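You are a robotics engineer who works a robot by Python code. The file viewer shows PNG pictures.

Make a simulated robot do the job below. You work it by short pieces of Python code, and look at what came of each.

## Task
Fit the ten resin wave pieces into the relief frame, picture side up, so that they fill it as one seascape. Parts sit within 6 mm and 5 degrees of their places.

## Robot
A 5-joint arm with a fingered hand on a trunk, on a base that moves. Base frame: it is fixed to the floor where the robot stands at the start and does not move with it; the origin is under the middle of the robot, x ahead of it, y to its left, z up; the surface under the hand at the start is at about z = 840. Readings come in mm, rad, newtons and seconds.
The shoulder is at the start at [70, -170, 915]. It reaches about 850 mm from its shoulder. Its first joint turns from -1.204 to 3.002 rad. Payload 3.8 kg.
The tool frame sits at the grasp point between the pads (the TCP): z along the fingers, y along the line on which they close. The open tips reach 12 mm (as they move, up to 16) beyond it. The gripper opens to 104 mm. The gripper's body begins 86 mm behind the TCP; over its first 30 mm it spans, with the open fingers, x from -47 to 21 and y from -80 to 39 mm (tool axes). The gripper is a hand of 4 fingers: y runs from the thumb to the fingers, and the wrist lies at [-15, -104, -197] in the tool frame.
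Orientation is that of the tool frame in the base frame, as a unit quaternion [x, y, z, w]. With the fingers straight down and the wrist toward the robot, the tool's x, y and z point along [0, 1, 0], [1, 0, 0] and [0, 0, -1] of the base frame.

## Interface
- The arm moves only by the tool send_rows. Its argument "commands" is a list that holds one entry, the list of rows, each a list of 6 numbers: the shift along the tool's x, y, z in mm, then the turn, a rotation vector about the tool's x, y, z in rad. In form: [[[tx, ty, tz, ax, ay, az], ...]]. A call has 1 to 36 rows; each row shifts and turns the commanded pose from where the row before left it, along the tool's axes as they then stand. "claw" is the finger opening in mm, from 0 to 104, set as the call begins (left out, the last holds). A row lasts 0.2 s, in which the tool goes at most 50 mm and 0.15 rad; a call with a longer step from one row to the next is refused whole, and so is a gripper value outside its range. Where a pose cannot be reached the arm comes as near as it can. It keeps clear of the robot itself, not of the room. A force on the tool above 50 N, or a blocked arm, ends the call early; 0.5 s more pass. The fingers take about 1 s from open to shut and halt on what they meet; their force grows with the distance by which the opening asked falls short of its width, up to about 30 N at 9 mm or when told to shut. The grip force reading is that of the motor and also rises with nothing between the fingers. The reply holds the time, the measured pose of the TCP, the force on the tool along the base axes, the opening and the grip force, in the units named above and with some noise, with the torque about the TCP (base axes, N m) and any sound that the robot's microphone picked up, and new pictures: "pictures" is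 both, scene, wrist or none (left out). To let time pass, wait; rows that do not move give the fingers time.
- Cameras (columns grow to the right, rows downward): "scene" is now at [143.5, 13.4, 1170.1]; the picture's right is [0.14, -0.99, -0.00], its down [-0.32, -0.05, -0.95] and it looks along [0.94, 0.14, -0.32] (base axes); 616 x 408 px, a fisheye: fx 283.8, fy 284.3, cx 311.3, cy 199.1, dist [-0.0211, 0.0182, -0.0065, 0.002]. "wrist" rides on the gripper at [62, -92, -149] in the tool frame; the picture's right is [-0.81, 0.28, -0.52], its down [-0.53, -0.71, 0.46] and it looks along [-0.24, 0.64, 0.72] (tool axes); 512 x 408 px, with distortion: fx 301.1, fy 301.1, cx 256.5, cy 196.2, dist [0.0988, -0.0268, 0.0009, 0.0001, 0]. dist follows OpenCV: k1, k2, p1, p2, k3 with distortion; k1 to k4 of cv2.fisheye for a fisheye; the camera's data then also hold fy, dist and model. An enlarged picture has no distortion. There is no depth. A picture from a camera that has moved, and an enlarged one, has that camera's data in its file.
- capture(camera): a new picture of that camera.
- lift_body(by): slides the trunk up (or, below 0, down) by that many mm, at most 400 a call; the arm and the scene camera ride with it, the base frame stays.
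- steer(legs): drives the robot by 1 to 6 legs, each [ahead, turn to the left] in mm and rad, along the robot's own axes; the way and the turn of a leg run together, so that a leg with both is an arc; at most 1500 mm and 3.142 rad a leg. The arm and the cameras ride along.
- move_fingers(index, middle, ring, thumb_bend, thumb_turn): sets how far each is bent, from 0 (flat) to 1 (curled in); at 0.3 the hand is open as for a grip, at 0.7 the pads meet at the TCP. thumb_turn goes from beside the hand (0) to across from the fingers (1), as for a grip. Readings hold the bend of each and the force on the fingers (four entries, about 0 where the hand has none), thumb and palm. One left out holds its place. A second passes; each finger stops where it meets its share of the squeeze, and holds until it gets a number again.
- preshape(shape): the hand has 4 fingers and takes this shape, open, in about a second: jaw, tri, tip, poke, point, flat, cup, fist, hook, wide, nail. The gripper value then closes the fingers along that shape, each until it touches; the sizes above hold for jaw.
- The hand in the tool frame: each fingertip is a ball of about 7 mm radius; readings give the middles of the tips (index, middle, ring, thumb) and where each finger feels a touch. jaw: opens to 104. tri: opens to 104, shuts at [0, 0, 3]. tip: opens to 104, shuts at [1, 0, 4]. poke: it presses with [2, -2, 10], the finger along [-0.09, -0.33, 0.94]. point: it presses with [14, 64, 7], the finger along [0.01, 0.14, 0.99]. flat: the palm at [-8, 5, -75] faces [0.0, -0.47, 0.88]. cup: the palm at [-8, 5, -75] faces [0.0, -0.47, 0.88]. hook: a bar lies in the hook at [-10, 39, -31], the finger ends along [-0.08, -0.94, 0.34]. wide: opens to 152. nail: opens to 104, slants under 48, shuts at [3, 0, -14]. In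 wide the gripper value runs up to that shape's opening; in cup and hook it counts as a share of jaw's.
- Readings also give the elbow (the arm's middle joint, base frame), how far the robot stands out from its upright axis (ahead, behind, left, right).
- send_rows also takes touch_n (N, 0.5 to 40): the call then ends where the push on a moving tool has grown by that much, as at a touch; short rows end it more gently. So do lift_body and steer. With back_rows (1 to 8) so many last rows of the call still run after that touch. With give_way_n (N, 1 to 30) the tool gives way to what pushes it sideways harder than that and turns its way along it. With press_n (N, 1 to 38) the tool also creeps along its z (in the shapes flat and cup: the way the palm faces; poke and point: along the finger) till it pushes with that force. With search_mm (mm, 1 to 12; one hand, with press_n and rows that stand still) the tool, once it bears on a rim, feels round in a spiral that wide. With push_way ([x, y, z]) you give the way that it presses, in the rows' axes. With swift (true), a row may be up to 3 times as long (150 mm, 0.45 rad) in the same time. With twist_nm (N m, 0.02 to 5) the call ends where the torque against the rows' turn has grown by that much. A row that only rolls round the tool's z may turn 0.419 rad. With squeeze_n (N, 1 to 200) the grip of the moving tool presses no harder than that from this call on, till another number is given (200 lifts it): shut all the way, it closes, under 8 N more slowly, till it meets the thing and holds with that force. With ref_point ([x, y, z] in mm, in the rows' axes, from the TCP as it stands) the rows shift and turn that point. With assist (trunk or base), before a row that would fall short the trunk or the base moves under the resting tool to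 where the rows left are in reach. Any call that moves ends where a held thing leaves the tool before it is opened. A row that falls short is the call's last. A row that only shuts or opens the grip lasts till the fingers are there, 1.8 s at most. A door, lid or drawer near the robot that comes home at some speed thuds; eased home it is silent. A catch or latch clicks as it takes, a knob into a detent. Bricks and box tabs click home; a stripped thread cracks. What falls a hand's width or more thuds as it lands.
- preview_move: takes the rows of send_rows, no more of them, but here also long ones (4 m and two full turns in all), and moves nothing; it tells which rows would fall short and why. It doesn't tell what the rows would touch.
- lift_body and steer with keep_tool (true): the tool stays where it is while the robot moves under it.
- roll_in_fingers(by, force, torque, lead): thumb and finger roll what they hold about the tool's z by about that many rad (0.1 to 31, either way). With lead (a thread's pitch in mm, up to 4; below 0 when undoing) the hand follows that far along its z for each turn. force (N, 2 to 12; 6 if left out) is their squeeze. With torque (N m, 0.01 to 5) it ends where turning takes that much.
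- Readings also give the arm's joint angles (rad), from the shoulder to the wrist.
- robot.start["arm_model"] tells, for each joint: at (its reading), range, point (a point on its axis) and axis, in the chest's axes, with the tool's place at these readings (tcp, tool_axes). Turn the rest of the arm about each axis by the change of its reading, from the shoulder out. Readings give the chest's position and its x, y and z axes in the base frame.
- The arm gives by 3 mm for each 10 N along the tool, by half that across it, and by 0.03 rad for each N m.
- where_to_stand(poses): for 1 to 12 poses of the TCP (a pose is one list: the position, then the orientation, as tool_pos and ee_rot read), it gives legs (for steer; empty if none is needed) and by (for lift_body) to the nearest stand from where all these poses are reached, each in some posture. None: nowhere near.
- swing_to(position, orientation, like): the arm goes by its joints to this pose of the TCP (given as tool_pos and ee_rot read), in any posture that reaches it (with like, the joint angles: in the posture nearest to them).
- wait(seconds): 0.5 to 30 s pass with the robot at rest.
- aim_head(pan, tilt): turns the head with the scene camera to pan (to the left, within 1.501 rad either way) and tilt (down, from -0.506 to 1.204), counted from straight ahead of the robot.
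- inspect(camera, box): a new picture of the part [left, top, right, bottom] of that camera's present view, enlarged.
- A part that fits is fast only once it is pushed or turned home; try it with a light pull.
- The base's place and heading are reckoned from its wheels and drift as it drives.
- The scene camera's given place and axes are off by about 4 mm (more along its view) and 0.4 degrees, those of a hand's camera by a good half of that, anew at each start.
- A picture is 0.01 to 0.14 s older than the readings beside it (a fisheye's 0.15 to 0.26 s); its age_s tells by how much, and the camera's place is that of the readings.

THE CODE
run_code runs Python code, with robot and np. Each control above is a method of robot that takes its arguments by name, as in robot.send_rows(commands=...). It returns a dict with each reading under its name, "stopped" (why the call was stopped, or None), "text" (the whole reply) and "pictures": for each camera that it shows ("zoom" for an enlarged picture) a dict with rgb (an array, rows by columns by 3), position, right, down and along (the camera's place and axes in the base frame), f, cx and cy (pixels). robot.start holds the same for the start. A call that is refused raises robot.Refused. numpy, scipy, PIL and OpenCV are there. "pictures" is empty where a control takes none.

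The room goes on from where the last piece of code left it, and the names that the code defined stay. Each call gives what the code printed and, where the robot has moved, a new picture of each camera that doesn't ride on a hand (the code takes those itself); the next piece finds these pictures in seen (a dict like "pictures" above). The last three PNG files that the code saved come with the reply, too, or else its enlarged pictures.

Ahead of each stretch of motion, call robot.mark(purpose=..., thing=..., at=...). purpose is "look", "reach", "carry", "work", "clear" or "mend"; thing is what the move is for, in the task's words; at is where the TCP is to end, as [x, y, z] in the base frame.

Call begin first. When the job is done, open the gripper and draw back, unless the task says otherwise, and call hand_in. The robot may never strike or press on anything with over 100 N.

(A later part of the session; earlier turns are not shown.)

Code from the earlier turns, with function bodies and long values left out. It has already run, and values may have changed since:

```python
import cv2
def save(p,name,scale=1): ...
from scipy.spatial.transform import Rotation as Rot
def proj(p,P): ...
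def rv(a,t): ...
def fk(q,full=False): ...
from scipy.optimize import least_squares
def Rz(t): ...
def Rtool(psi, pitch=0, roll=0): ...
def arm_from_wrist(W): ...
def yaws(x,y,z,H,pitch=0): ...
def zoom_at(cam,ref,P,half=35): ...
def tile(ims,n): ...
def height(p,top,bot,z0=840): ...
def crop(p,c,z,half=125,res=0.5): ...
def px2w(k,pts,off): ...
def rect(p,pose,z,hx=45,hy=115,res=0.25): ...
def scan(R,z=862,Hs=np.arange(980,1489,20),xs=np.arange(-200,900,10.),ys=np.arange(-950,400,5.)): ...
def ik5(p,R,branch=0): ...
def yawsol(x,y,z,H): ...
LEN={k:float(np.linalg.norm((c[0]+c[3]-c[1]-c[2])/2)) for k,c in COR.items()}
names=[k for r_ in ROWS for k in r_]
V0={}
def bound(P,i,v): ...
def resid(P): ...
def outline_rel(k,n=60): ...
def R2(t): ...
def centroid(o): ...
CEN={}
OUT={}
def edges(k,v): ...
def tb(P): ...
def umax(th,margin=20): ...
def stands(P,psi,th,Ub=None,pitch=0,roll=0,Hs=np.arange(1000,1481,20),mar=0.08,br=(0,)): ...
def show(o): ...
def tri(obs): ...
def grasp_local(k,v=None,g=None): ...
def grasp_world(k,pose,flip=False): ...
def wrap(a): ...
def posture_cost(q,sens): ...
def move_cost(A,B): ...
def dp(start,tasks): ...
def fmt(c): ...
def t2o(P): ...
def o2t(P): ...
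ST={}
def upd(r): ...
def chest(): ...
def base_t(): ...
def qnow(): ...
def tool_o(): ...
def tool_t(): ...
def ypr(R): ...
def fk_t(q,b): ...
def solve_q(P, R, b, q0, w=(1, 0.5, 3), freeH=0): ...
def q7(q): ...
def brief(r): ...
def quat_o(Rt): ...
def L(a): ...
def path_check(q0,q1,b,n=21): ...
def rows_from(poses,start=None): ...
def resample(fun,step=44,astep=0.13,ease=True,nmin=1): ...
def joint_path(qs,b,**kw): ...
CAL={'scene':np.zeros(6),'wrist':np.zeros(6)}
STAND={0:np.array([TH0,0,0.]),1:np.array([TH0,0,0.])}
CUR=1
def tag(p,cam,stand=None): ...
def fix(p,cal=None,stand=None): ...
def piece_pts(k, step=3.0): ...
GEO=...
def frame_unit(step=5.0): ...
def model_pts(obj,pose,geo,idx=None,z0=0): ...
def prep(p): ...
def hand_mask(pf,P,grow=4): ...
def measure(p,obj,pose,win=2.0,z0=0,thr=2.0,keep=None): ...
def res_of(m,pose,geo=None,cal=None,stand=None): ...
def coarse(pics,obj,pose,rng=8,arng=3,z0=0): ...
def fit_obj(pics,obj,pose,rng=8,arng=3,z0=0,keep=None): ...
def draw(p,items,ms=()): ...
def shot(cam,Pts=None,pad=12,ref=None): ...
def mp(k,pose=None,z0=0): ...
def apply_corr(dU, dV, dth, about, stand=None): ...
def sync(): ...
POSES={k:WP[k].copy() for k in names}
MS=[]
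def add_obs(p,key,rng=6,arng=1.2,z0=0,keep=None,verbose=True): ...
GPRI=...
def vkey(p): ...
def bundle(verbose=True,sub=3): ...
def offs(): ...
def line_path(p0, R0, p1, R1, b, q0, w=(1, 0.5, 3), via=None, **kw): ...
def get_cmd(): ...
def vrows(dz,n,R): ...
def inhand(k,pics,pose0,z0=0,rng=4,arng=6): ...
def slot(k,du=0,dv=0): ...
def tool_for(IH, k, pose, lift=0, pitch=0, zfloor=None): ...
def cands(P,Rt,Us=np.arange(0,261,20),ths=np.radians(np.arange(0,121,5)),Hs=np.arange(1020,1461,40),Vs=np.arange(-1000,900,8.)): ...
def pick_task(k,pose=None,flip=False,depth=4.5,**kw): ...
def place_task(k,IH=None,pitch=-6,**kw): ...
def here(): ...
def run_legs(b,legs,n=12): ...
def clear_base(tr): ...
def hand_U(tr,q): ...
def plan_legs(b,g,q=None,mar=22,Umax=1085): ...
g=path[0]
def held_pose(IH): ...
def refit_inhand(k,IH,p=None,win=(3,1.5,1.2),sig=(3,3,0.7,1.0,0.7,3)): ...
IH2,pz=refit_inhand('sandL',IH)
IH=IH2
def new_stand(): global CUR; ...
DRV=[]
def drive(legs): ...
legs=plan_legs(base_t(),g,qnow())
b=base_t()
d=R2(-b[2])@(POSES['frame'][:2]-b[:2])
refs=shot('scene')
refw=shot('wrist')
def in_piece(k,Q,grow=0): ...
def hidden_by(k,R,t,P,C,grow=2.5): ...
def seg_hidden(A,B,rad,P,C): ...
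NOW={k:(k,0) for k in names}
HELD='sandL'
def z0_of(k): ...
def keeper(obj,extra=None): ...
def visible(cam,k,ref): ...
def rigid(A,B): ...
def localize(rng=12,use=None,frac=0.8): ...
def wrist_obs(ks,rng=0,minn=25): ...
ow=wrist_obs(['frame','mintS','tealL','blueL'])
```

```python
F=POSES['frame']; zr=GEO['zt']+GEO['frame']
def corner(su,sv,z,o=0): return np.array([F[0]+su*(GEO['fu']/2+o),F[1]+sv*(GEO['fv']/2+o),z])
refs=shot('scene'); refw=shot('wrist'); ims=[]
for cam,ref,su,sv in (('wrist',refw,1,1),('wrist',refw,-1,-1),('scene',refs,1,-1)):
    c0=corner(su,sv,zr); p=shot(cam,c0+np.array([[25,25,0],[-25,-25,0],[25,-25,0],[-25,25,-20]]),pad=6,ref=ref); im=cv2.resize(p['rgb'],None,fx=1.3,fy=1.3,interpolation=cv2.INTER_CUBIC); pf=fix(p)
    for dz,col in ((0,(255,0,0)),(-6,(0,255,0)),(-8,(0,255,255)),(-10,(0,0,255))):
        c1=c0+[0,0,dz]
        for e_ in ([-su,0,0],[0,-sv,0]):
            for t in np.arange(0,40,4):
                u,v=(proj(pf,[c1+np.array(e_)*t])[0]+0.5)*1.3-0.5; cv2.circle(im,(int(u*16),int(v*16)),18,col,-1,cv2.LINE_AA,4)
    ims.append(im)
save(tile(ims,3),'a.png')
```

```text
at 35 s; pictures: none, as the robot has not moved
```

View /workdir/runs/start0/a.png

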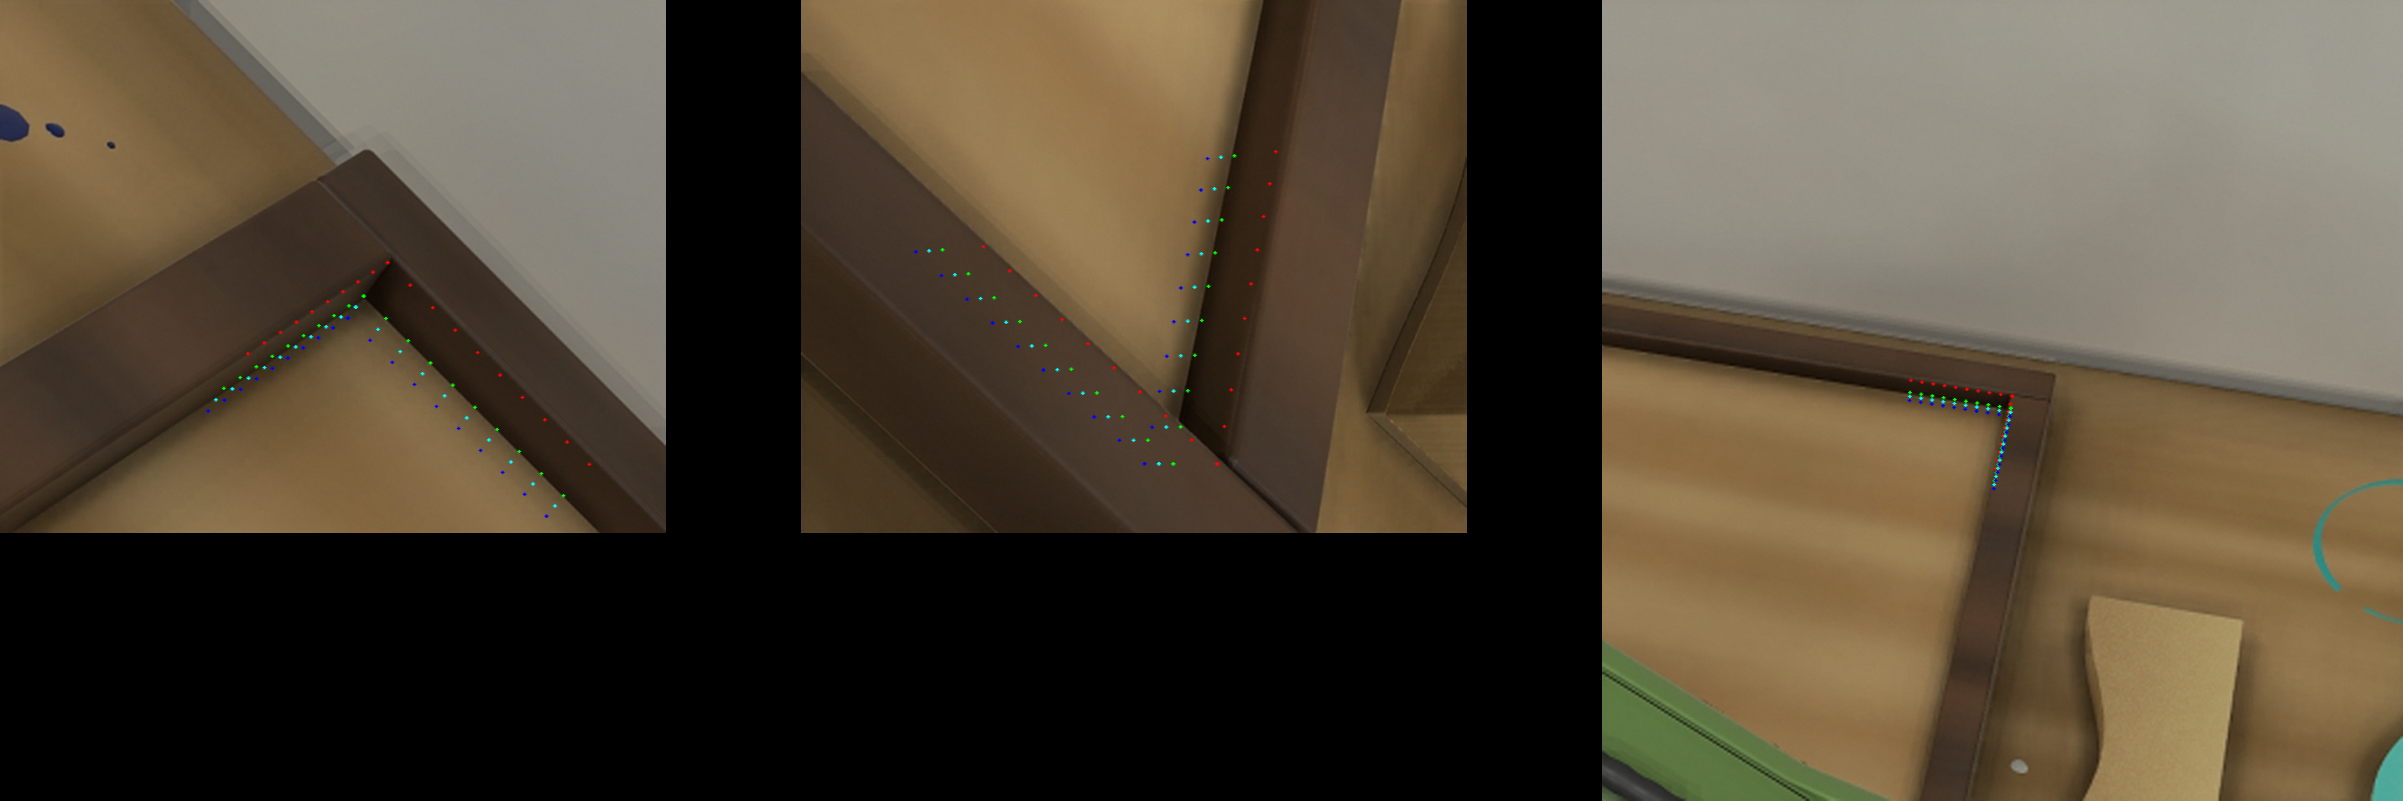

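```python
FU=np.array([(ax,sg,ty,f) for ax,n in ((0,56),(1,42)) for sg in (-1,1) for ty in (0,1,2) for f in np.linspace(-0.96,0.96,n)])
_mp=model_pts
def model_pts(obj,pose,geo,idx=None,z0=0):
    if obj!='frame': return _mp(obj,pose,geo,idx,z0)
    F=FU if idx is None else FU[idx]; ax,sg,ty,f=F.T; h=np.array([geo['fu'],geo['fv']])/2; outer=(ty==1)*1.
    d=np.where(ax==0,h[0],h[1])+outer*geo['rim']; al=f*np.where(ax==0,h[1],h[0])
    P=np.stack([np.where(ax==0,sg*d,al),np.where(ax==0,al,sg*d)],1); s_=sg*(2*outer-1)
    N=np.stack([np.where(ax==0,s_,0),np.where(ax==0,0,s_)],1); z=geo['zt']+np.where(ty==2,geo['floor'],geo['frame'])
    Rr=R2(pose[2]); return np.c_[P@Rr.T+pose[:2],z],np.c_[N@Rr.T,np.zeros(len(P))]
def frame_keep(P,N,pf):
    C=pf['position']; D=C-P; face=(D*N).sum(1)/np.linalg.norm(D,axis=1); ty=FU[:,2]
    s_=(GEO['frame']-GEO['floor']+1)/D[:,2]; Q=P[:,:2]+D[:,:2]*s_[:,None]-POSES['frame'][:2]
    return np.where(ty==2,(face>0.02)&(np.abs(Q[:,0])<GEO['fu']/2+0.01)&(np.abs(Q[:,1])<GEO['fv']/2+0.01),face<-0.02)
_keeper=keeper
def keeper(obj,extra=None): return _keeper(obj,frame_keep if obj=='frame' else extra)
GEO['floor']=12.7; GEO['frame']=19.6; GPRI['floor']=(12.7,1.5); GPRI['frame']=(19.5,1.5)
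old=[m for m in MS if m['obj']=='frame']; MS[:]=[m for m in MS if m['obj']!='frame']
for m in old:
    if m['p']['stand']<2: add_obs(m['p'],'frame',rng=0,keep=frame_keep)
def frame_shots(cam,size=110):
    ref=shot(cam); P,ok=visible(cam,'frame',ref); uv=proj(fix(ref),P); left=ok.copy(); out=[]
    while left.sum()>=8 and len(out)<4:
        i=np.where(left)[0]; cnt=[(left&(np.abs(uv-uv[j]).max(1)<size)).sum() for j in i]; j=i[np.argmax(cnt)]; sel=left&(np.abs(uv-uv[j]).max(1)<size); left&=~sel
        p=shot(cam,P[sel],pad=10,ref=ref); kf=keeper('frame'); m=measure(p,'frame',POSES['frame'],2.0,keep=lambda P_,N_,pf,sel=sel: sel&kf(P_,N_,pf))
        if m: m['key']='frame'; MS.append(m); out.append((p,m))
    return out
fs=frame_shots('wrist')+frame_shots('scene',60); bundle()
for p,m in fs: print(p['cam'],len(m['idx']),np.round(np.percentile(res_of(m,POSES['frame']),[10,50,90]),2))
IH,pz=refit_inhand('sandL',IH,sig=(2,2,0.3,0.3,0.3,2))
b=base_t(); Pt,Rt_=tool_for(IH,'sandL',slot('sandL',1.0),4,-6); print(Pt.round(1),ypr(Rt_).round(1))
for H in (1300,1320,1340,1360):
    q,p,R,_,e=solve_q(Pt,Rt_,np.r_[b[:3],H],g[4:9]); print(H,q.round(2),e.round(2))
```

```text
scene 0 frame [-2.1  0.4] 0.01 (292, 0.25)
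scene 1 frame [0.7 0.5] -0.02 (293, 0.15)
chi2 210 n 1568 prior 30.1
scene [ 0.28  2.44  5.87 -0.14  0.29  0.14] [1.14 1.15 1.49 0.03 0.08 0.09]
wrist [-0.5   0.27  2.5  -0.14  0.12  0.05] [1.19 1.23 1.08 0.08 0.07 0.09]
{'zt': ((839.963), (0.484)), 'sand': ((14.752), (0.479)), 'mint': ((18.4), (0.458)), 'teal': ((21.198), (0.446)), 'blue': ((23.991), (0.455)), 'navy': ((26.577), (0.61)), 'frame': ((19.966), (0.483)), 'su': ((0.991), (0.002)), 'sv': ((0.992), (0.002)), 'fu': ((226.621), (0.479)), 'fv': ((301.407), (0.572)), 'rim': ((13.802), (0.157)), 'floor': ((12.607), (0.468))}
{0: (5.86, [0.0, -0.0]), 1: (5.33, [1.0, -0.4]), 2: (5.39, [1.7, -6.1])}
frame [ 930.3 -202.4   -0. ]
wrist 108 [-1.46 -0.19  1.35]
wrist 47 [-0.7  -0.51  0.59]
scene 133 [-0.55 -0.35  0.51]
in hand change [ 2.47  1.9   0.32 -0.14 -0.05 -0.66] n 96 med 0.05
[ 837.3 -155.8  870.9] [-3.9 -4.6 -0. ]
1300 [ 0.4   0.57  1.32 -1.51  1.12] [-0.19 -0.99 -0.01]
1320 [ 0.4   0.55  1.26 -1.45  1.13] [-0.03 -0.16 -0.  ]
1340 [ 0.4   0.54  1.19 -1.39  1.13] [0.13 0.72 0.01]
1360 [ 0.41  0.53  1.12 -1.33  1.13] [0.29 1.64 0.02]
at 35 s; pictures: 123_zoom.png, 125_zoom.png, 127_zoom.png
```

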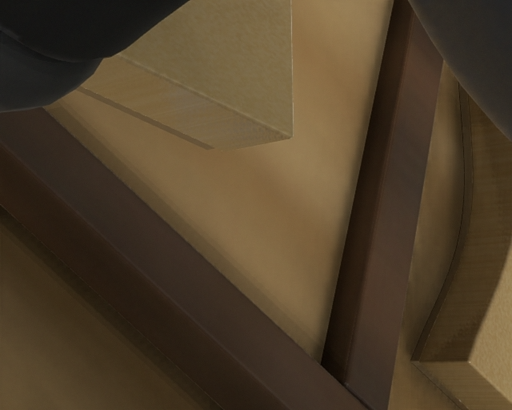

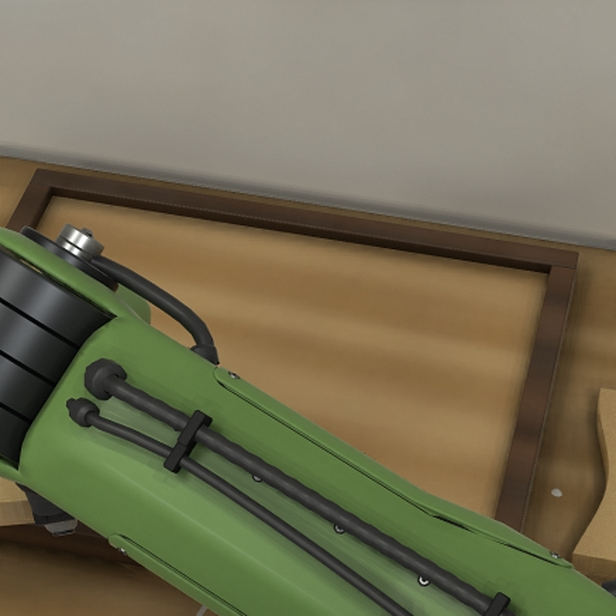

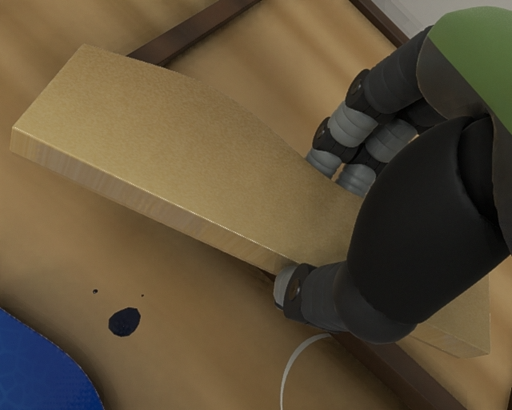

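```python
print(ST['fingertips'],ST.get('touch'))
def goto_q(q,claw=None,vias=(),step=40,astep=0.12,**kw):
    pc,Rc=get_cmd(); b=base_t(); q0=solve_q(pc,Rc,b,qnow(),w=(1,1,1))[0]
    rows=rows_from(joint_path([q0,*vias,q],b,step=step,astep=astep),(pc,Rc)); out=None
    for i in range(0,len(rows),36):
        a=dict(commands=[rows[i:i+36]],**kw)
        if i==0:
            pv=robot.preview_move(commands=[rows[:36]])
            if 'would fall short' in pv: print(pv['text']); raise RuntimeError('not in reach')
            if claw is not None: a['claw']=claw
        out=brief(robot.send_rows(**a))
        if out['stopped']: break
    return out
def best_H(P,R,b,q0,H0,wH=0.004):
    q,p,R_,H,e=solve_q(P,R,np.r_[b[:3],H0],q0,freeH=wH); return q,H,e
Pt,Rt_=tool_for(IH,'sandL',slot('sandL',1.0),4,-6)
q,Hf,e=best_H(Pt,Rt_,base_t(),g[4:9],1340); print(q,Hf,e)
r=goto_q(q,step=25)
r=brief(robot.lift_body(by=float(Hf+15-base_t()[3])))
IH,pz=refit_inhand('sandL',IH,sig=(2,2,0.3,0.3,0.3,2))
hp=held_pose(IH); print('piece',hp[1].round(1),'slot',slot('sandL',1.0).round(1),Rot.from_matrix(hp[0]).as_euler('ZYX',degrees=True).round(2))
fs=frame_shots('wrist',90)
for p,m in fs: print(p['cam'],len(m['idx']),np.round(np.percentile(res_of(m,POSES['frame']),[10,50,90]),2))
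save(draw(pz,[('sandL',hp),('frame',POSES['frame'])]),'a.png',2)
```

```text
[[8.7, 22.8, 4.1], [-8.6, 21.8, 3.7], [-26.5, -4.8, -66.1], [2.1, -24.7, 3.3]] [[9.1, 18.8, 3.6], [-9.0, 19.1, 3.9], None, [0.8, -19.9, 3.4]]
[ 0.39607295  0.55173007  1.24589527 -1.43759262  1.12725773] 1324.1983794619723 [0.00371501 0.02058633 0.00022292]
t36.3 stop=None tcp[ 838.2 -155.4  936.2] ypr[-3.9 -4.9 -0.1] base[ 197.8 -483.4] th70.1 H1389.3 q[ 0.4   0.55  1.24 -1.44  1.12] w30.8 F[1.1, -0.3, -2.1] ff20.2
t37.5 stop=None tcp[ 837.5 -156.   886.9] ypr[-3.9 -4.8 -0. ] base[ 198.8 -484.5] th70.1 H1339.5 q[ 0.4   0.55  1.24 -1.44  1.13] w30.9 F[-0.9, 0.5, -1.9] ff20.2
in hand change [ 0.04 -2.23  0.26 -0.28  0.19 -0.18] n 97 med 0.08
piece [ 842.5 -148.8  887.5] slot [ 840.7 -146.4    0. ] [-0.23  6.34 -0.28]
wrist 95 [-0.6 -0.3  1.2]
wrist 32 [0.63 1.2  1.4 ]
wrist 31 [-1.6 -0.1  0. ]
wrist 15 [-0.46  0.1   0.16]
at 37 s; pictures: scene, a.png
```

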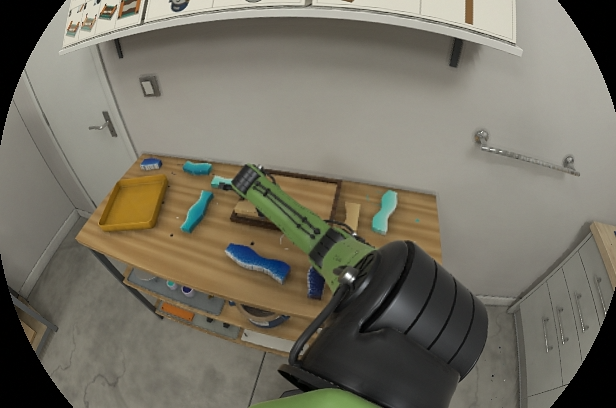

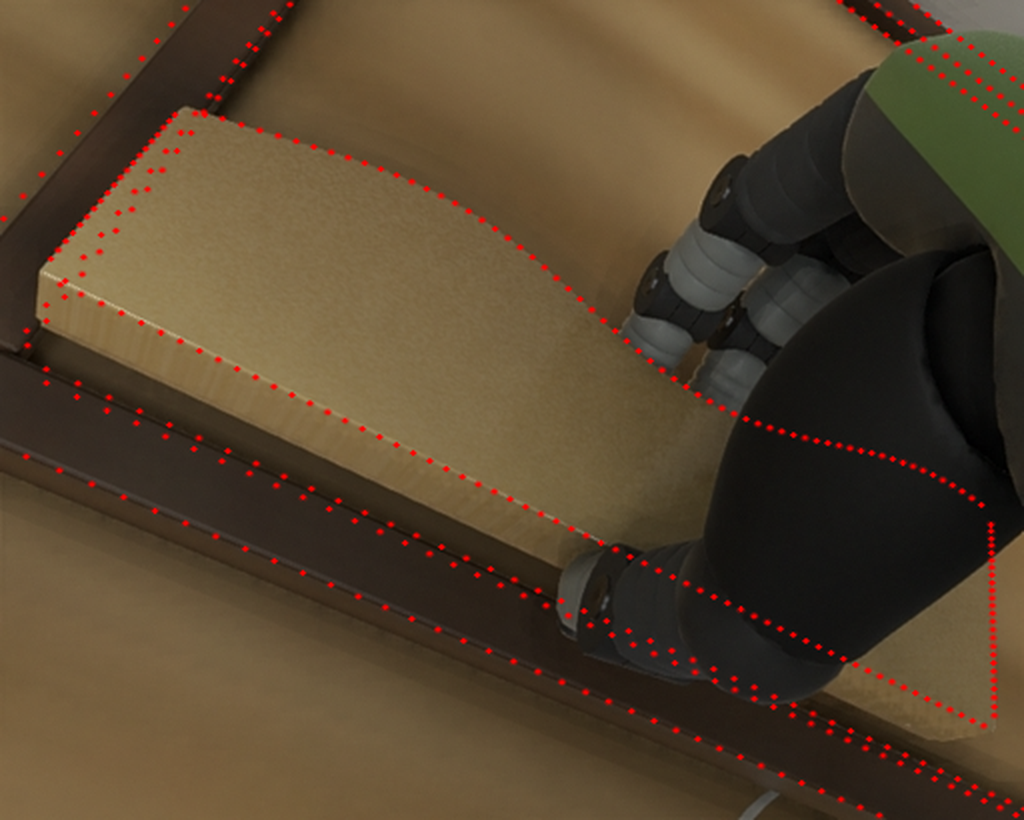

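```python
def rel_measure(k,show=True,sig=(2.5,2.5,0.4,0.4,0.4,2),rad=150):
    global IH
    ref=shot('wrist'); hp=held_pose(IH); P=model_pts(k,hp,GEO)[0]; pf=fix(ref); ok=~hand_mask(pf,P)
    IH,pz=refit_inhand(k,IH,shot('wrist',P[ok],pad=22,ref=ref),sig=sig); hp=held_pose(IH)
    pics=[pz]; c=hp[1]
    objs=['frame']+[j for j in NOW if NOW[j][1]]
    # a second, wider picture for the surroundings
    allP=[]
    for j in objs:
        P,ok=visible('wrist',j,ref); allP.append(P[ok&(np.linalg.norm(P[:,:2]-c[:2],axis=1)<rad)])
    allP=np.concatenate(allP); pics.append(shot('wrist',allP,pad=8,ref=ref))
    def ps(j,x):
        p0=POSES['frame'] if j=='frame' else POSES[NOW[j][0]]; return np.r_[c[:2]+R2(np.radians(x[2]))@(p0[:2]-c[:2])+x[:2],p0[2]+np.radians(x[2])]
    x=np.zeros(3)
    for win in (2.5,1.5,1.0):
        ms=[]
        for j in objs:
            kf=keeper(j)
            for p in pics:
                m=measure(p,j,ps(j,x),win,0 if j=='frame' else GEO['floor'],keep=lambda P,N,pf: kf(P,N,pf)&(np.linalg.norm(P[:,:2]-c[:2],axis=1)<rad))
                if m: ms.append(m)
        x=least_squares(lambda x: np.r_[np.concatenate([res_of(m,ps(m['obj'],x))/np.hypot(0.4,0.8/m['sc']) for m in ms]),x/[1.5,1.5,0.15]],x,loss='soft_l1').x
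    r_=np.concatenate([res_of(m,ps(m['obj'],x)) for m in ms])
    print('surroundings offset',x.round(2),'n',len(r_),'med',np.median(np.abs(r_)).round(2))
    if show: save(tile([cv2.resize(draw(p,[(k,hp)]+[(j,ps(j,x),0 if j=='frame' else GEO['floor']) for j in objs]),None,fx=1.7,fy=1.7,interpolation=cv2.INTER_CUBIC) for p in pics],2),'a.png')
    return x,hp
def piece_now(hp,k,x=np.zeros(3)):
    bot=hp[1]-hp[0]@[0,0,GEO[k[:4]]]; e=Rot.from_matrix(hp[0]).as_euler('ZYX',degrees=True)
    return np.r_[bot[:2]-x[:2],e[0]-x[2]],bot[2]-GEO['zt']-GEO['floor'],-e[1],e[2]
def gaps(k,pose):
    # plan-view gaps to the rim and to pieces in the frame
    o=OUT[k]*[GEO['su'],GEO['sv']]@R2(pose[2]).T+pose[:2]; F=POSES['frame']; out={}
    out['near']=o[:,0].min()-(F[0]-GEO['fu']/2); out['far']=F[0]+GEO['fu']/2-o[:,0].max(); out['left']=F[1]+GEO['fv']/2-o[:,1].max(); out['right']=o[:,1].min()-(F[1]-GEO['fv']/2)
    out={a:round(float(v),1) for a,v in out.items() if v<15}
    for j in NOW:
        if NOW[j][1] and j!=k:
            pj=POSES[NOW[j][0]]; Q=(o-pj[:2])@R2(pj[2])/[GEO['su'],GEO['sv']]; vc=V0[j]-CEN[j][1]; dr=names.index(k)//2-names.index(j)//2
            if dr==0: out[j]=round(float((np.sign(V0[k]-V0[j])*(Q[:,1]-vc)-LEN[j]/2).min()),1)
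            elif abs(dr)==1:
                Q=Q[60:] if dr>0 else Q[:60]; Q=Q[np.abs(Q[:,1]-vc)<LEN[j]/2]
                if len(Q)>2:
                    a,b=edges(j,Q[:,1]); d=Q[:,0]-b if dr>0 else a-Q[:,0]; out[j]=(round(float(d.min()),1),round(float(d.max()),1))
    return out
bundle(False)
x,hp=rel_measure('sandL'); pn=piece_now(hp,'sandL',x); print(pn, gaps('sandL',np.r_[pn[0][:2],np.radians(pn[0][2])])); print(slot('sandL',1.0),gaps('sandL',slot('sandL',1.0)))
```

```text
in hand change [-1.98  0.05  0.2  -0.07  0.03 -0.18] n 95 med 0.05
surroundings offset [-0.3  -0.4   0.16] n 114 med 0.2
(array([ 8.38951301e+02, -1.47517246e+02, -5.72366585e-01]), np.float64(20.636839523526064), np.float64(-6.375643322913494), np.float64(-0.3605693215740938)) {'near': 0.6, 'left': 1.7}
[ 838.39119118 -146.13023238    0.        ] {'near': 1.0, 'left': 0.6}
at 37 s; pictures: a.png
```

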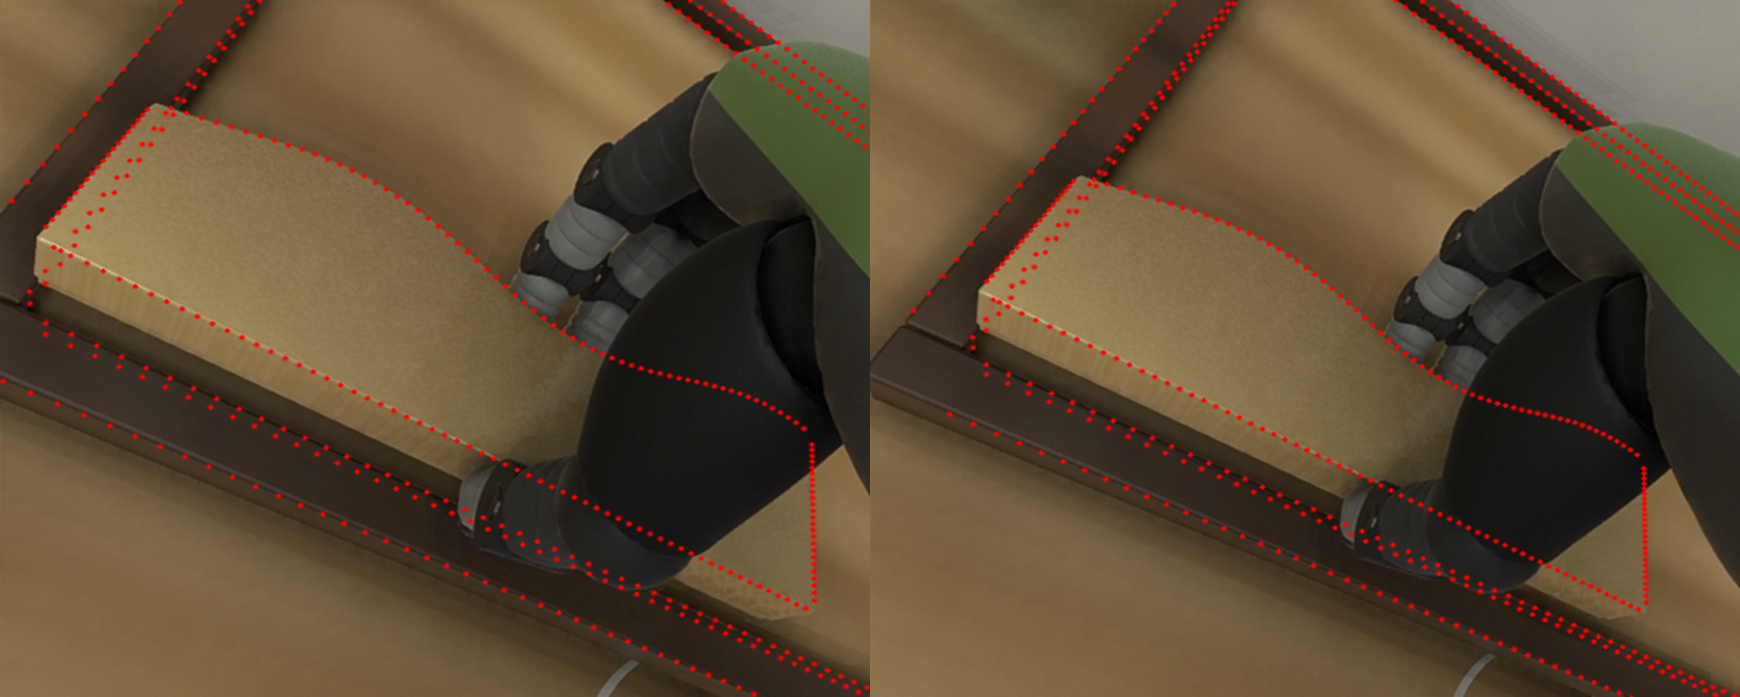

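```python
print(CAL)
def cam_in_tool(p,tool=None):
    pt,Rt=p['tool'] if tool is None else tool; Rc=np.stack([p['right'],p['down'],p['along']],1)
    return Rt.T@(p['position']-pt),Rt.T@Rc
R00=cam_in_tool(pz)[1]
for i in range(5):
    rr=robot.capture(camera='wrist'); p=tag(rr['pictures']['wrist'],'wrist'); a,Rr=cam_in_tool(p); print(p['position'],a.round(2),np.degrees(Rot.from_matrix(R00.T@Rr).as_rotvec()).round(2),rr.get('tool_pos'),rr.get('t'))
seen_=set()
for m in MS:
    p=m['p']
    if p['cam']=='wrist' and 'tool' in p and id(p) not in seen_:
        seen_.add(id(p)); a,Rr=cam_in_tool(p); print(p['stand'],a.round(2),np.degrees(Rot.from_matrix(R00.T@Rr).as_rotvec()).round(2))
print(list(rr.keys()))
```

```text
{'scene': array([ 0.06697915,  3.85394711,  5.68823428, -0.13920223,  0.30146979,
        0.14785913]), 'wrist': array([-0.80125588,  1.45825435,  1.44972612, -0.17594018,  0.11747256,
        0.06486561])}
[ 770.4  -23.4 1042.3] [  61.26  -90.96 -148.35] [-0.  0. -0.] None None
[ 770.4  -23.4 1042.3] [  61.26  -90.96 -148.35] [-0.  0. -0.] None None
[ 770.4  -23.4 1042.3] [  61.26  -90.96 -148.35] [-0.  0. -0.] None None
[ 770.4  -23.4 1042.3] [  61.26  -90.96 -148.35] [-0.  0. -0.] None None
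[ 770.4  -23.4 1042.3] [  61.26  -90.96 -148.35] [-0.  0. -0.] None None
1 [  62.41  -91.1  -147.69] [-0.08 -0.08 -0.02]
1 [  62.41  -91.1  -147.69] [-0.08 -0.08 -0.02]
1 [  61.23  -92.2  -148.51] [-0.02  0.15  0.1 ]
2 [  62.86  -91.51 -148.85] [-0.09  0.01  0.19]
2 [  62.86  -91.51 -148.85] [-0.09  0.01  0.19]
2 [  62.86  -91.51 -148.85] [-0.09  0.01  0.19]
2 [  62.86  -91.51 -148.85] [-0.09  0.01  0.19]
2 [  62.86  -91.51 -148.85] [-0.09  0.01  0.19]
2 [  61.26  -90.96 -148.35] [-0.  0. -0.]
2 [  61.26  -90.96 -148.35] [-0.  0. -0.]
2 [  61.26  -90.96 -148.35] [-0.  0. -0.]
2 [  61.26  -90.96 -148.35] [-0.  0. -0.]
['stopped', 'text', 'taken', 'pictures']
at 37 s; pictures: none, as the robot has not moved
```

```python
CIT=(np.array([61.9,-91.5,-148.4]),R00@Rot.from_rotvec(np.radians([-0.05,0.02,0.07])).as_matrix())
_u,_,_v=np.linalg.svd(CIT[1]); CIT=(CIT[0],_u@_v)
_shot=shot
def shot(cam,Pts=None,pad=12,ref=None):
    p=_shot(cam,Pts,pad,ref)
    if cam=='wrist':
        Rc=np.stack([p['right'],p['down'],p['along']],1); u_,_,v_=np.linalg.svd(Rc); Rt=u_@v_@CIT[1].T; pt=p['position']-Rt@CIT[0]
        ST['tool_pos']=pt; ST['ee_rot']=Rot.from_matrix(Rt).as_quat(); p['tool']=(pt,Rt)
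    return p
def piece_move(k,hp,x,target,height,pitch=None,level=True):
    # commanded tool pose that puts the held piece's underside centre at target (U,V,yaw), 'height' above the floor
    pc,Rc=get_cmd(); pn,h,pit,rol=piece_now(hp,k,x); bot=hp[1]-hp[0]@[0,0,GEO[k[:4]]]
    Rw=Rz(target[2]+np.radians(x[2]))@rv(np.array([0,1.,0]),-np.radians(pit if pitch is None else pitch))@rv(np.array([1.,0,0]),0 if level else np.radians(rol))
    dR=Rw@hp[0].T; newbot=bot+np.r_[target[:2]-pn[:2],height-h]; pt,Rt=tool_t()
    return pc,Rc,pc+(newbot+dR@(pt-bot)-pt),dR@Rc
def move_line(pc,Rc,p1,R1,step=4,via=None,extra=(),w=(1.5,0.5,3),**kw):
    b=base_t(); poses,qe=line_path(pc,Rc,p1,R1,b,qnow(),w=w,step=step,via=via,ease=False)
    print('left-over turn',solve_q(p1,R1,b,qe,w)[4].round(2))
    return brief(robot.send_rows(commands=[rows_from(poses,(pc,Rc))+list(extra)],**kw))
x,hp=rel_measure('sandL',show=False); pn=piece_now(hp,'sandL',x); print(pn)
tg=slot('sandL',1.6,-0.8)
pc,Rc,p1,R1=piece_move('sandL',hp,x,tg,2.0); print((p1-pc).round(2))
r=move_line(pc,Rc,p1,R1,step=2.5,via=np.r_[p1[:2],pc[2]-4],touch_n=2.5); print(r.get('touch'),r['finger forces'])
x,hp=rel_measure('sandL'); pn=piece_now(hp,'sandL',x); print(pn, gaps('sandL',np.r_[pn[0][:2],np.radians(pn[0][2])]))
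```

```text
in hand change [-0.53  0.55  0.05  0.09  0.07  0.04] n 100 med 0.07
surroundings offset [-0.26 -0.41  0.16] n 114 med 0.17
(array([ 8.38995927e+02, -1.47525215e+02, -4.53107170e-01]), np.float64(20.67853907130346), np.float64(-6.43096240147902), np.float64(-0.28138563770090047))
[  0.05   0.52 -18.72]
left-over turn [0.04 0.5  0.01]
t39.7 stop=stopped in row 8: the force on the tool changed by as much as was asked; the commanded pose now lies on the row's line, as far along as the tool got tcp[ 837.4 -154.3  871.8] ypr[-3.4 -5.3  0. ] base[ 198.6 -483.5] th70.1 H1339.4 q[ 0.4   0.54  1.2  -1.39  1.12] w31.1 F[-0.4, 0.2, -0.8] ff19.7
[[9.7, 18.8, 3.3], [-9.4, 18.4, 3.9], None, [1.2, -21.2, 2.8]] [10.6, 9.4, 0.0, 0.0, 18.7, 0.0]
in hand change [-0.21  0.14  0.01  0.33 -0.5   0.23] n 102 med 0.05
surroundings offset [ 1.17 -0.18 -0.12] n 67 med 0.14
(array([ 8.35712245e+02, -1.47135227e+02,  5.58926928e-01]), np.float64(6.2905688707551075), np.float64(-6.369540091812307), np.float64(0.20013412044114834)) {'near': -2.6, 'left': 1.4}
at 40 s; pictures: scene, a.png
```

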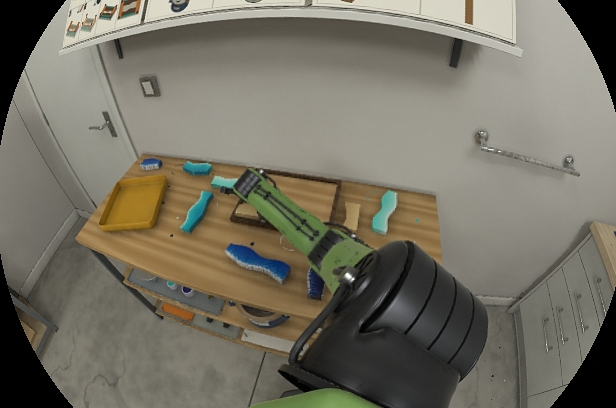

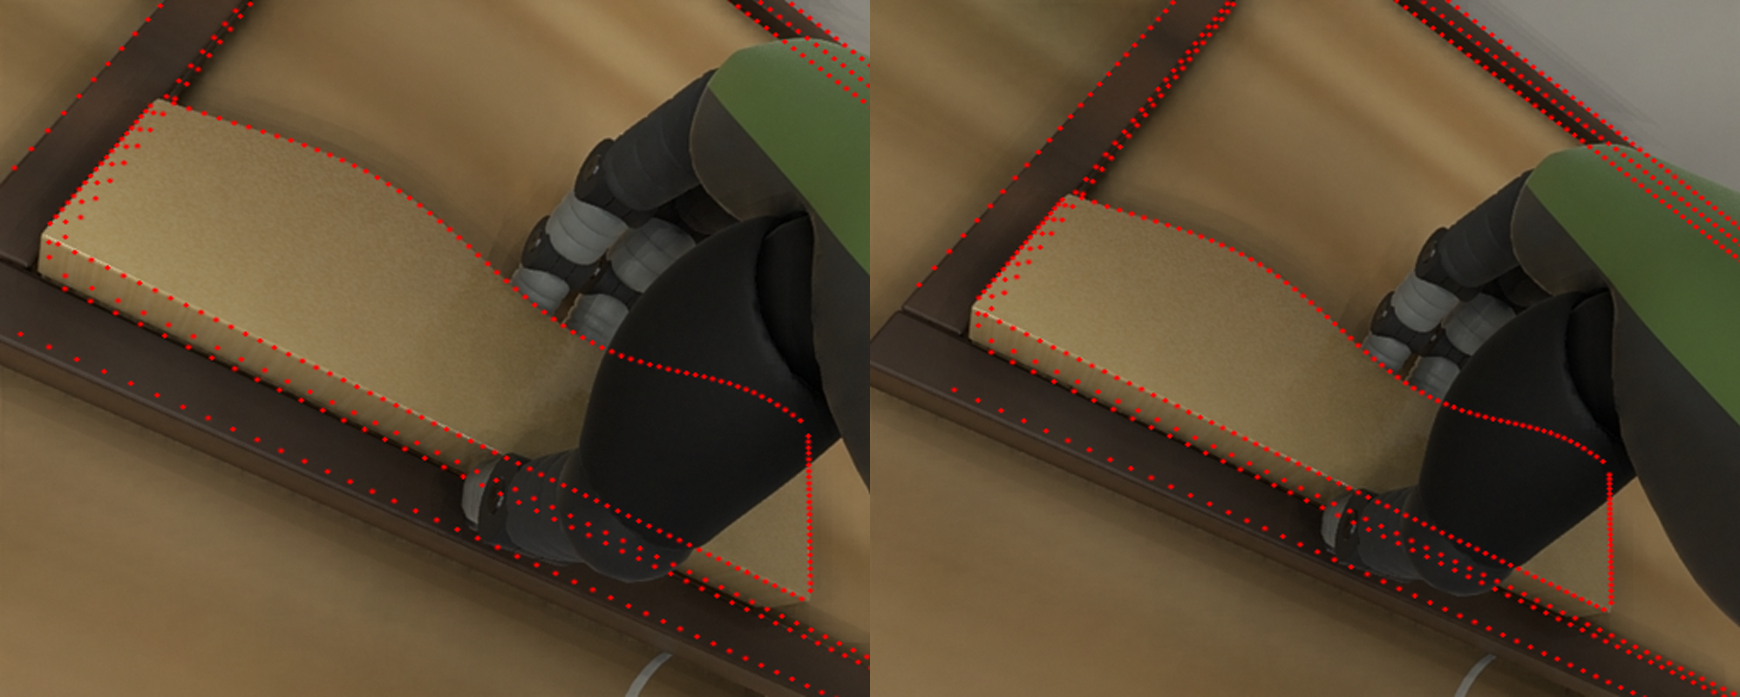

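```python
ref=shot('wrist'); F=POSES['frame']; zr=GEO['zt']+GEO['frame']
c0=corner(-1,1,zr); c1=c0+[0,-180,0]; c2=c0+[42,0,0]; c3=c0+[0,-70,0]
ims=[]
for c_ in (c0,c2,c3,c1):
    p=shot('wrist',c_+np.array([[12,12,0],[-16,-12,0],[12,-12,10],[-16,12,0]]),pad=4,ref=ref); ims.append(cv2.resize(p['rgb'],None,fx=1.5,fy=1.5,interpolation=cv2.INTER_CUBIC))
save(np.clip(tile(ims,2).astype(float)*1.5,0,255).astype(np.uint8),'a.png')
```

```text
at 40 s; pictures: a.png
```

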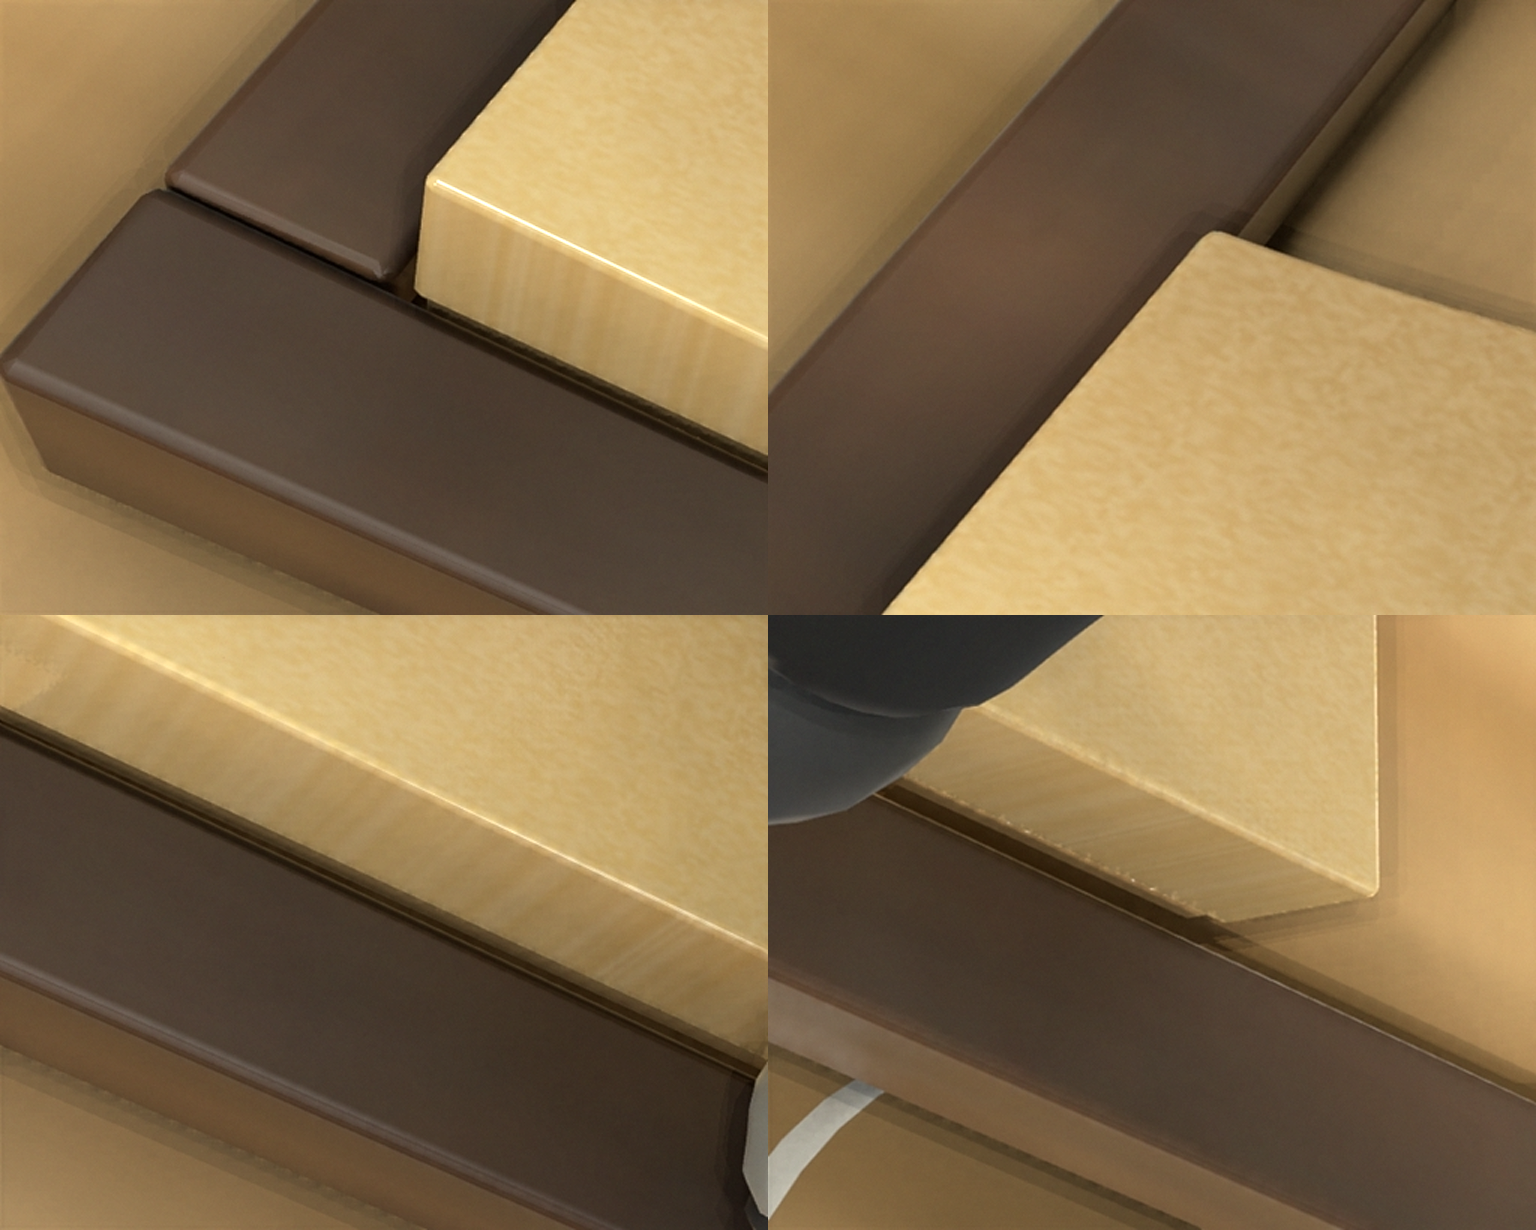

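```python
pc,Rc=get_cmd(); p1=pc+[2.0,0,-5.0]; R1=Rz(np.radians(-0.3))@Rc
r=move_line(pc,Rc,p1,R1,step=1.2,via=pc+[2.2,0,0.6],touch_n=2.5); print(r.get('touch'),r['finger forces'])
x,hp=rel_measure('sandL',show=False); pn=piece_now(hp,'sandL',x); print(pn,piece_now(hp,'sandL'))
ref=shot('wrist'); ims=[]
for c_ in (c0,c2,c3,c1):
    p=shot('wrist',c_+np.array([[12,12,0],[-16,-12,0],[12,-12,10],[-16,12,0]]),pad=4,ref=ref); ims.append(cv2.resize(p['rgb'],None,fx=1.5,fy=1.5,interpolation=cv2.INTER_CUBIC))
save(np.clip(tile(ims,2).astype(float)*1.5,0,255).astype(np.uint8),'a.png')
```

```text
left-over turn [0.02 0.22 0.  ]
t41.0 stop=stopped in row 4: the force on the tool changed by as much as was asked; the commanded pose now lies on the row's line, as far along as the tool got tcp[ 840.4 -154.9  872.8] ypr[-3.4 -5.3 -0.1] base[ 198.5 -483.6] th70.1 H1339.5 q[ 0.4   0.54  1.19 -1.39  1.12] w30.7 F[-0.1, 0.0, -1.9] ff19.6
[[10.1, 17.7, 4.4], [-9.9, 19.0, 3.9], None, [0.2, -21.2, 2.6]] [9.7, 10.1, 0.0, 0.0, 19.1, 0.0]
in hand change [-0.26 -0.31 -0.01 -0.24 -0.03  1.22] n 101 med 0.0
surroundings offset [ 1.59 -0.18 -0.07] n 69 med 0.15
(array([ 837.36978161, -147.42904861,    1.84907831]), np.float64(6.344040529231377), np.float64(-6.37402792225434), np.float64(0.016720823512896364)) (array([ 838.959533  , -147.61254301,    1.77690876]), np.float64(6.344040529231377), np.float64(-6.37402792225434), np.float64(0.016720823512896364))
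at 41 s; pictures: scene, a.png
```

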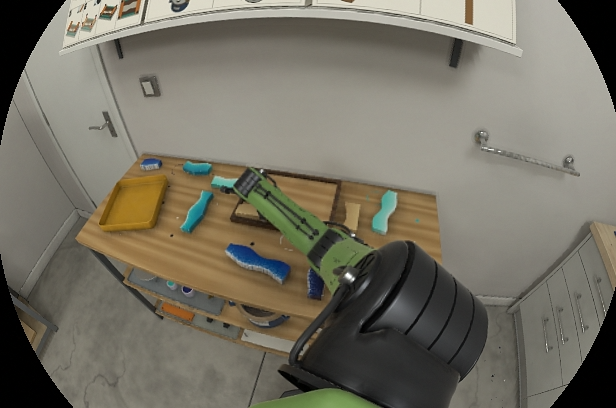

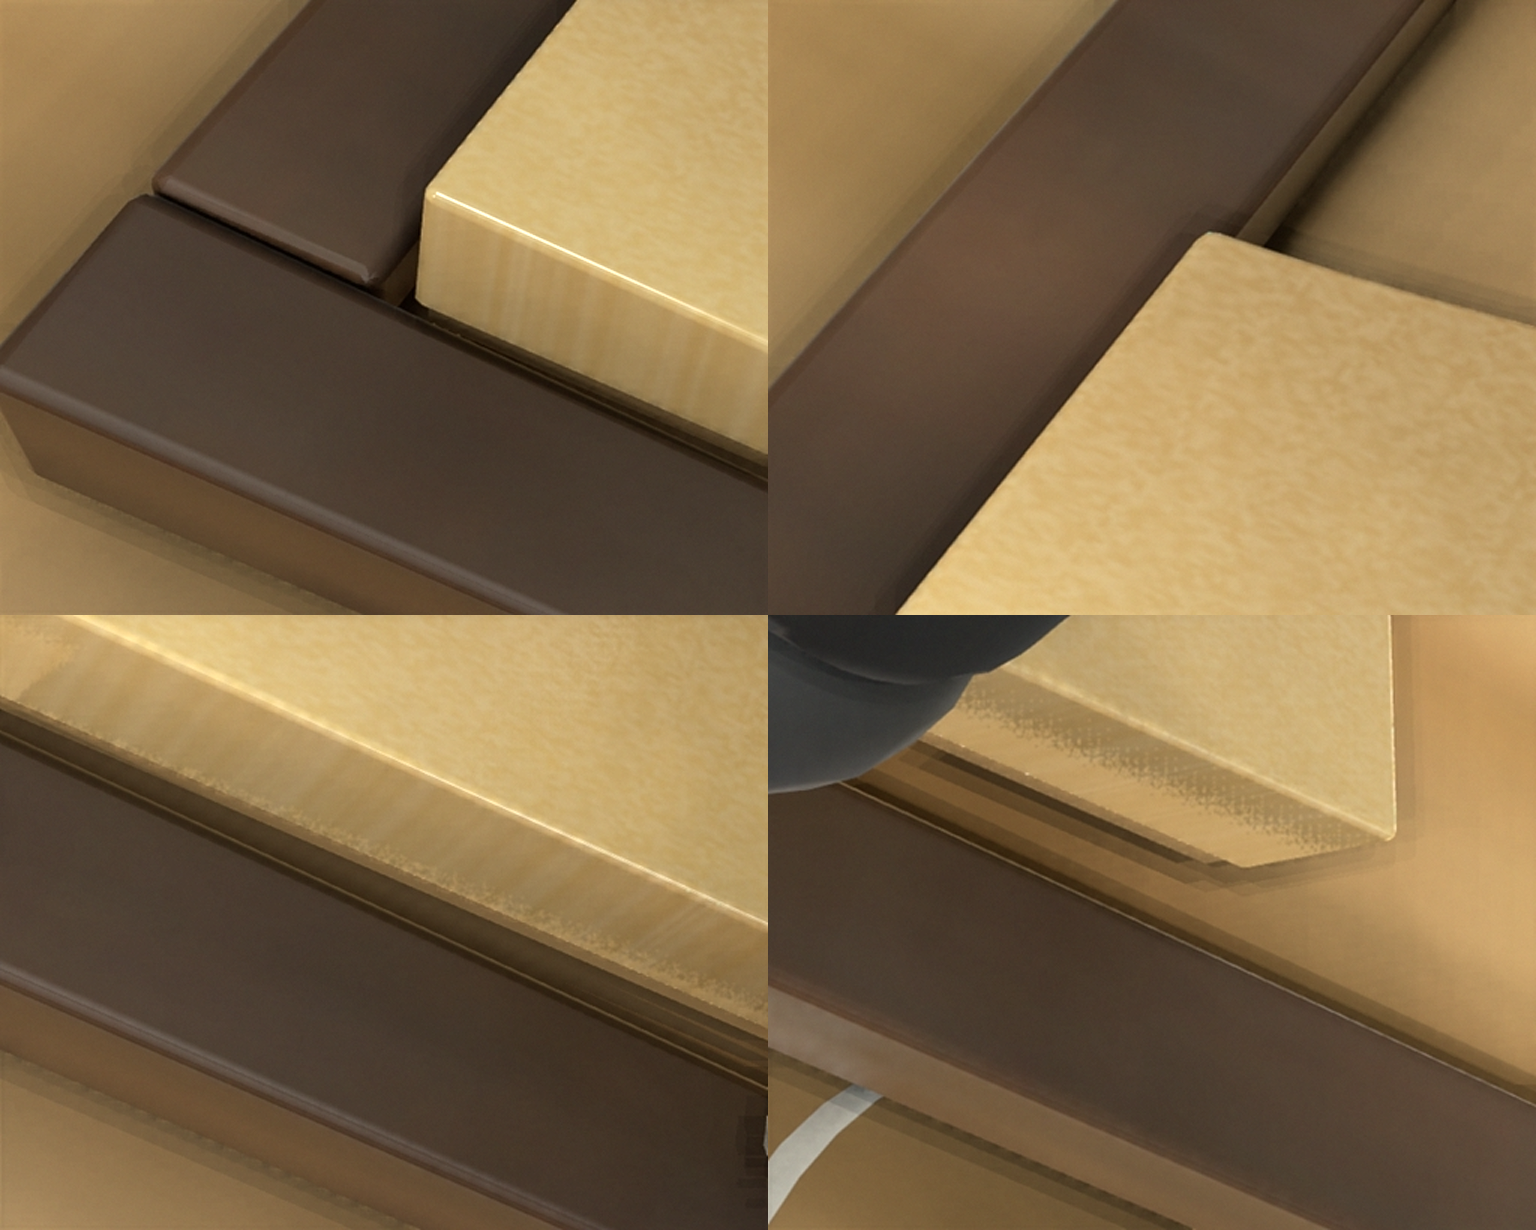

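```python
robot.mark(purpose='mend',thing='long sand wave piece',at=L(t2o([840,-155,869])))
pc,Rc=get_cmd(); b=base_t(); R1=Rz(np.radians(-1.5))@Rc; q=qnow(); poses=[]
for d,Rr in (([0,0,2.2],Rc),([0.5,0.2,2.4],Rz(np.radians(-0.8))@Rc),([0.8,0.3,2.0],R1),([0.8,0.3,0.5],R1),([0.8,0.3,-1],R1),([0.8,0.3,-2.2],R1),([0.8,0.3,-3.4],R1),([0.8,0.3,-4.5],R1),([0.8,0.3,-5.5],R1)):
    q,p,R,_,e=solve_q(pc+d,Rr,b,q,w=(2,0.5,3)); poses.append((p,R))
print(e)
r=brief(robot.send_rows(commands=[rows_from(poses,(pc,Rc))],touch_n=3)); print(r.get('touch'),r['finger forces'])
x,hp=rel_measure('sandL',show=False); print(piece_now(hp,'sandL'))
ref=shot('wrist'); ims=[]
for c_ in (c0,c2,c3,c1):
    p=shot('wrist',c_+np.array([[12,12,0],[-16,-12,0],[12,-12,10],[-16,12,0]]),pad=4,ref=ref); ims.append(cv2.resize(p['rgb'],None,fx=1.5,fy=1.5,interpolation=cv2.INTER_CUBIC))
save(np.clip(tile(ims,2).astype(float)*1.5,0,255).astype(np.uint8),'a.png')
```

```text
[0.03593003 0.81236203 0.00840384]
t43.0 stop=stopped in row 8: the force on the tool changed by as much as was asked; the commanded pose now lies on the row's line, as far along as the tool got tcp[ 840.2 -154.4  871.3] ypr[-5.1 -5.8  0.2] base[ 198.7 -483.4] th70.1 H1339.4 q[ 0.42  0.54  1.17 -1.4   1.14] w31.0 F[-0.3, -0.1, -1.3] ff19.4
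[[9.4, 18.2, 4.5], [-10.2, 18.7, 2.9], None, [-0.1, -21.4, 2.9]] [9.7, 9.3, 0.1, 0.0, 18.3, 0.0]
in hand change [-0.13 -0.05  0.04  0.13 -0.25 -0.73] n 103 med 0.05
surroundings offset [-0.75  0.01  0.1 ] n 103 med 0.14
(array([ 8.40766446e+02, -1.46924615e+02, -8.16087932e-01]), np.float64(6.592485024753826), np.float64(-6.576695569120028), np.float64(0.28924193386858654))
at 43 s; pictures: scene, a.png
```

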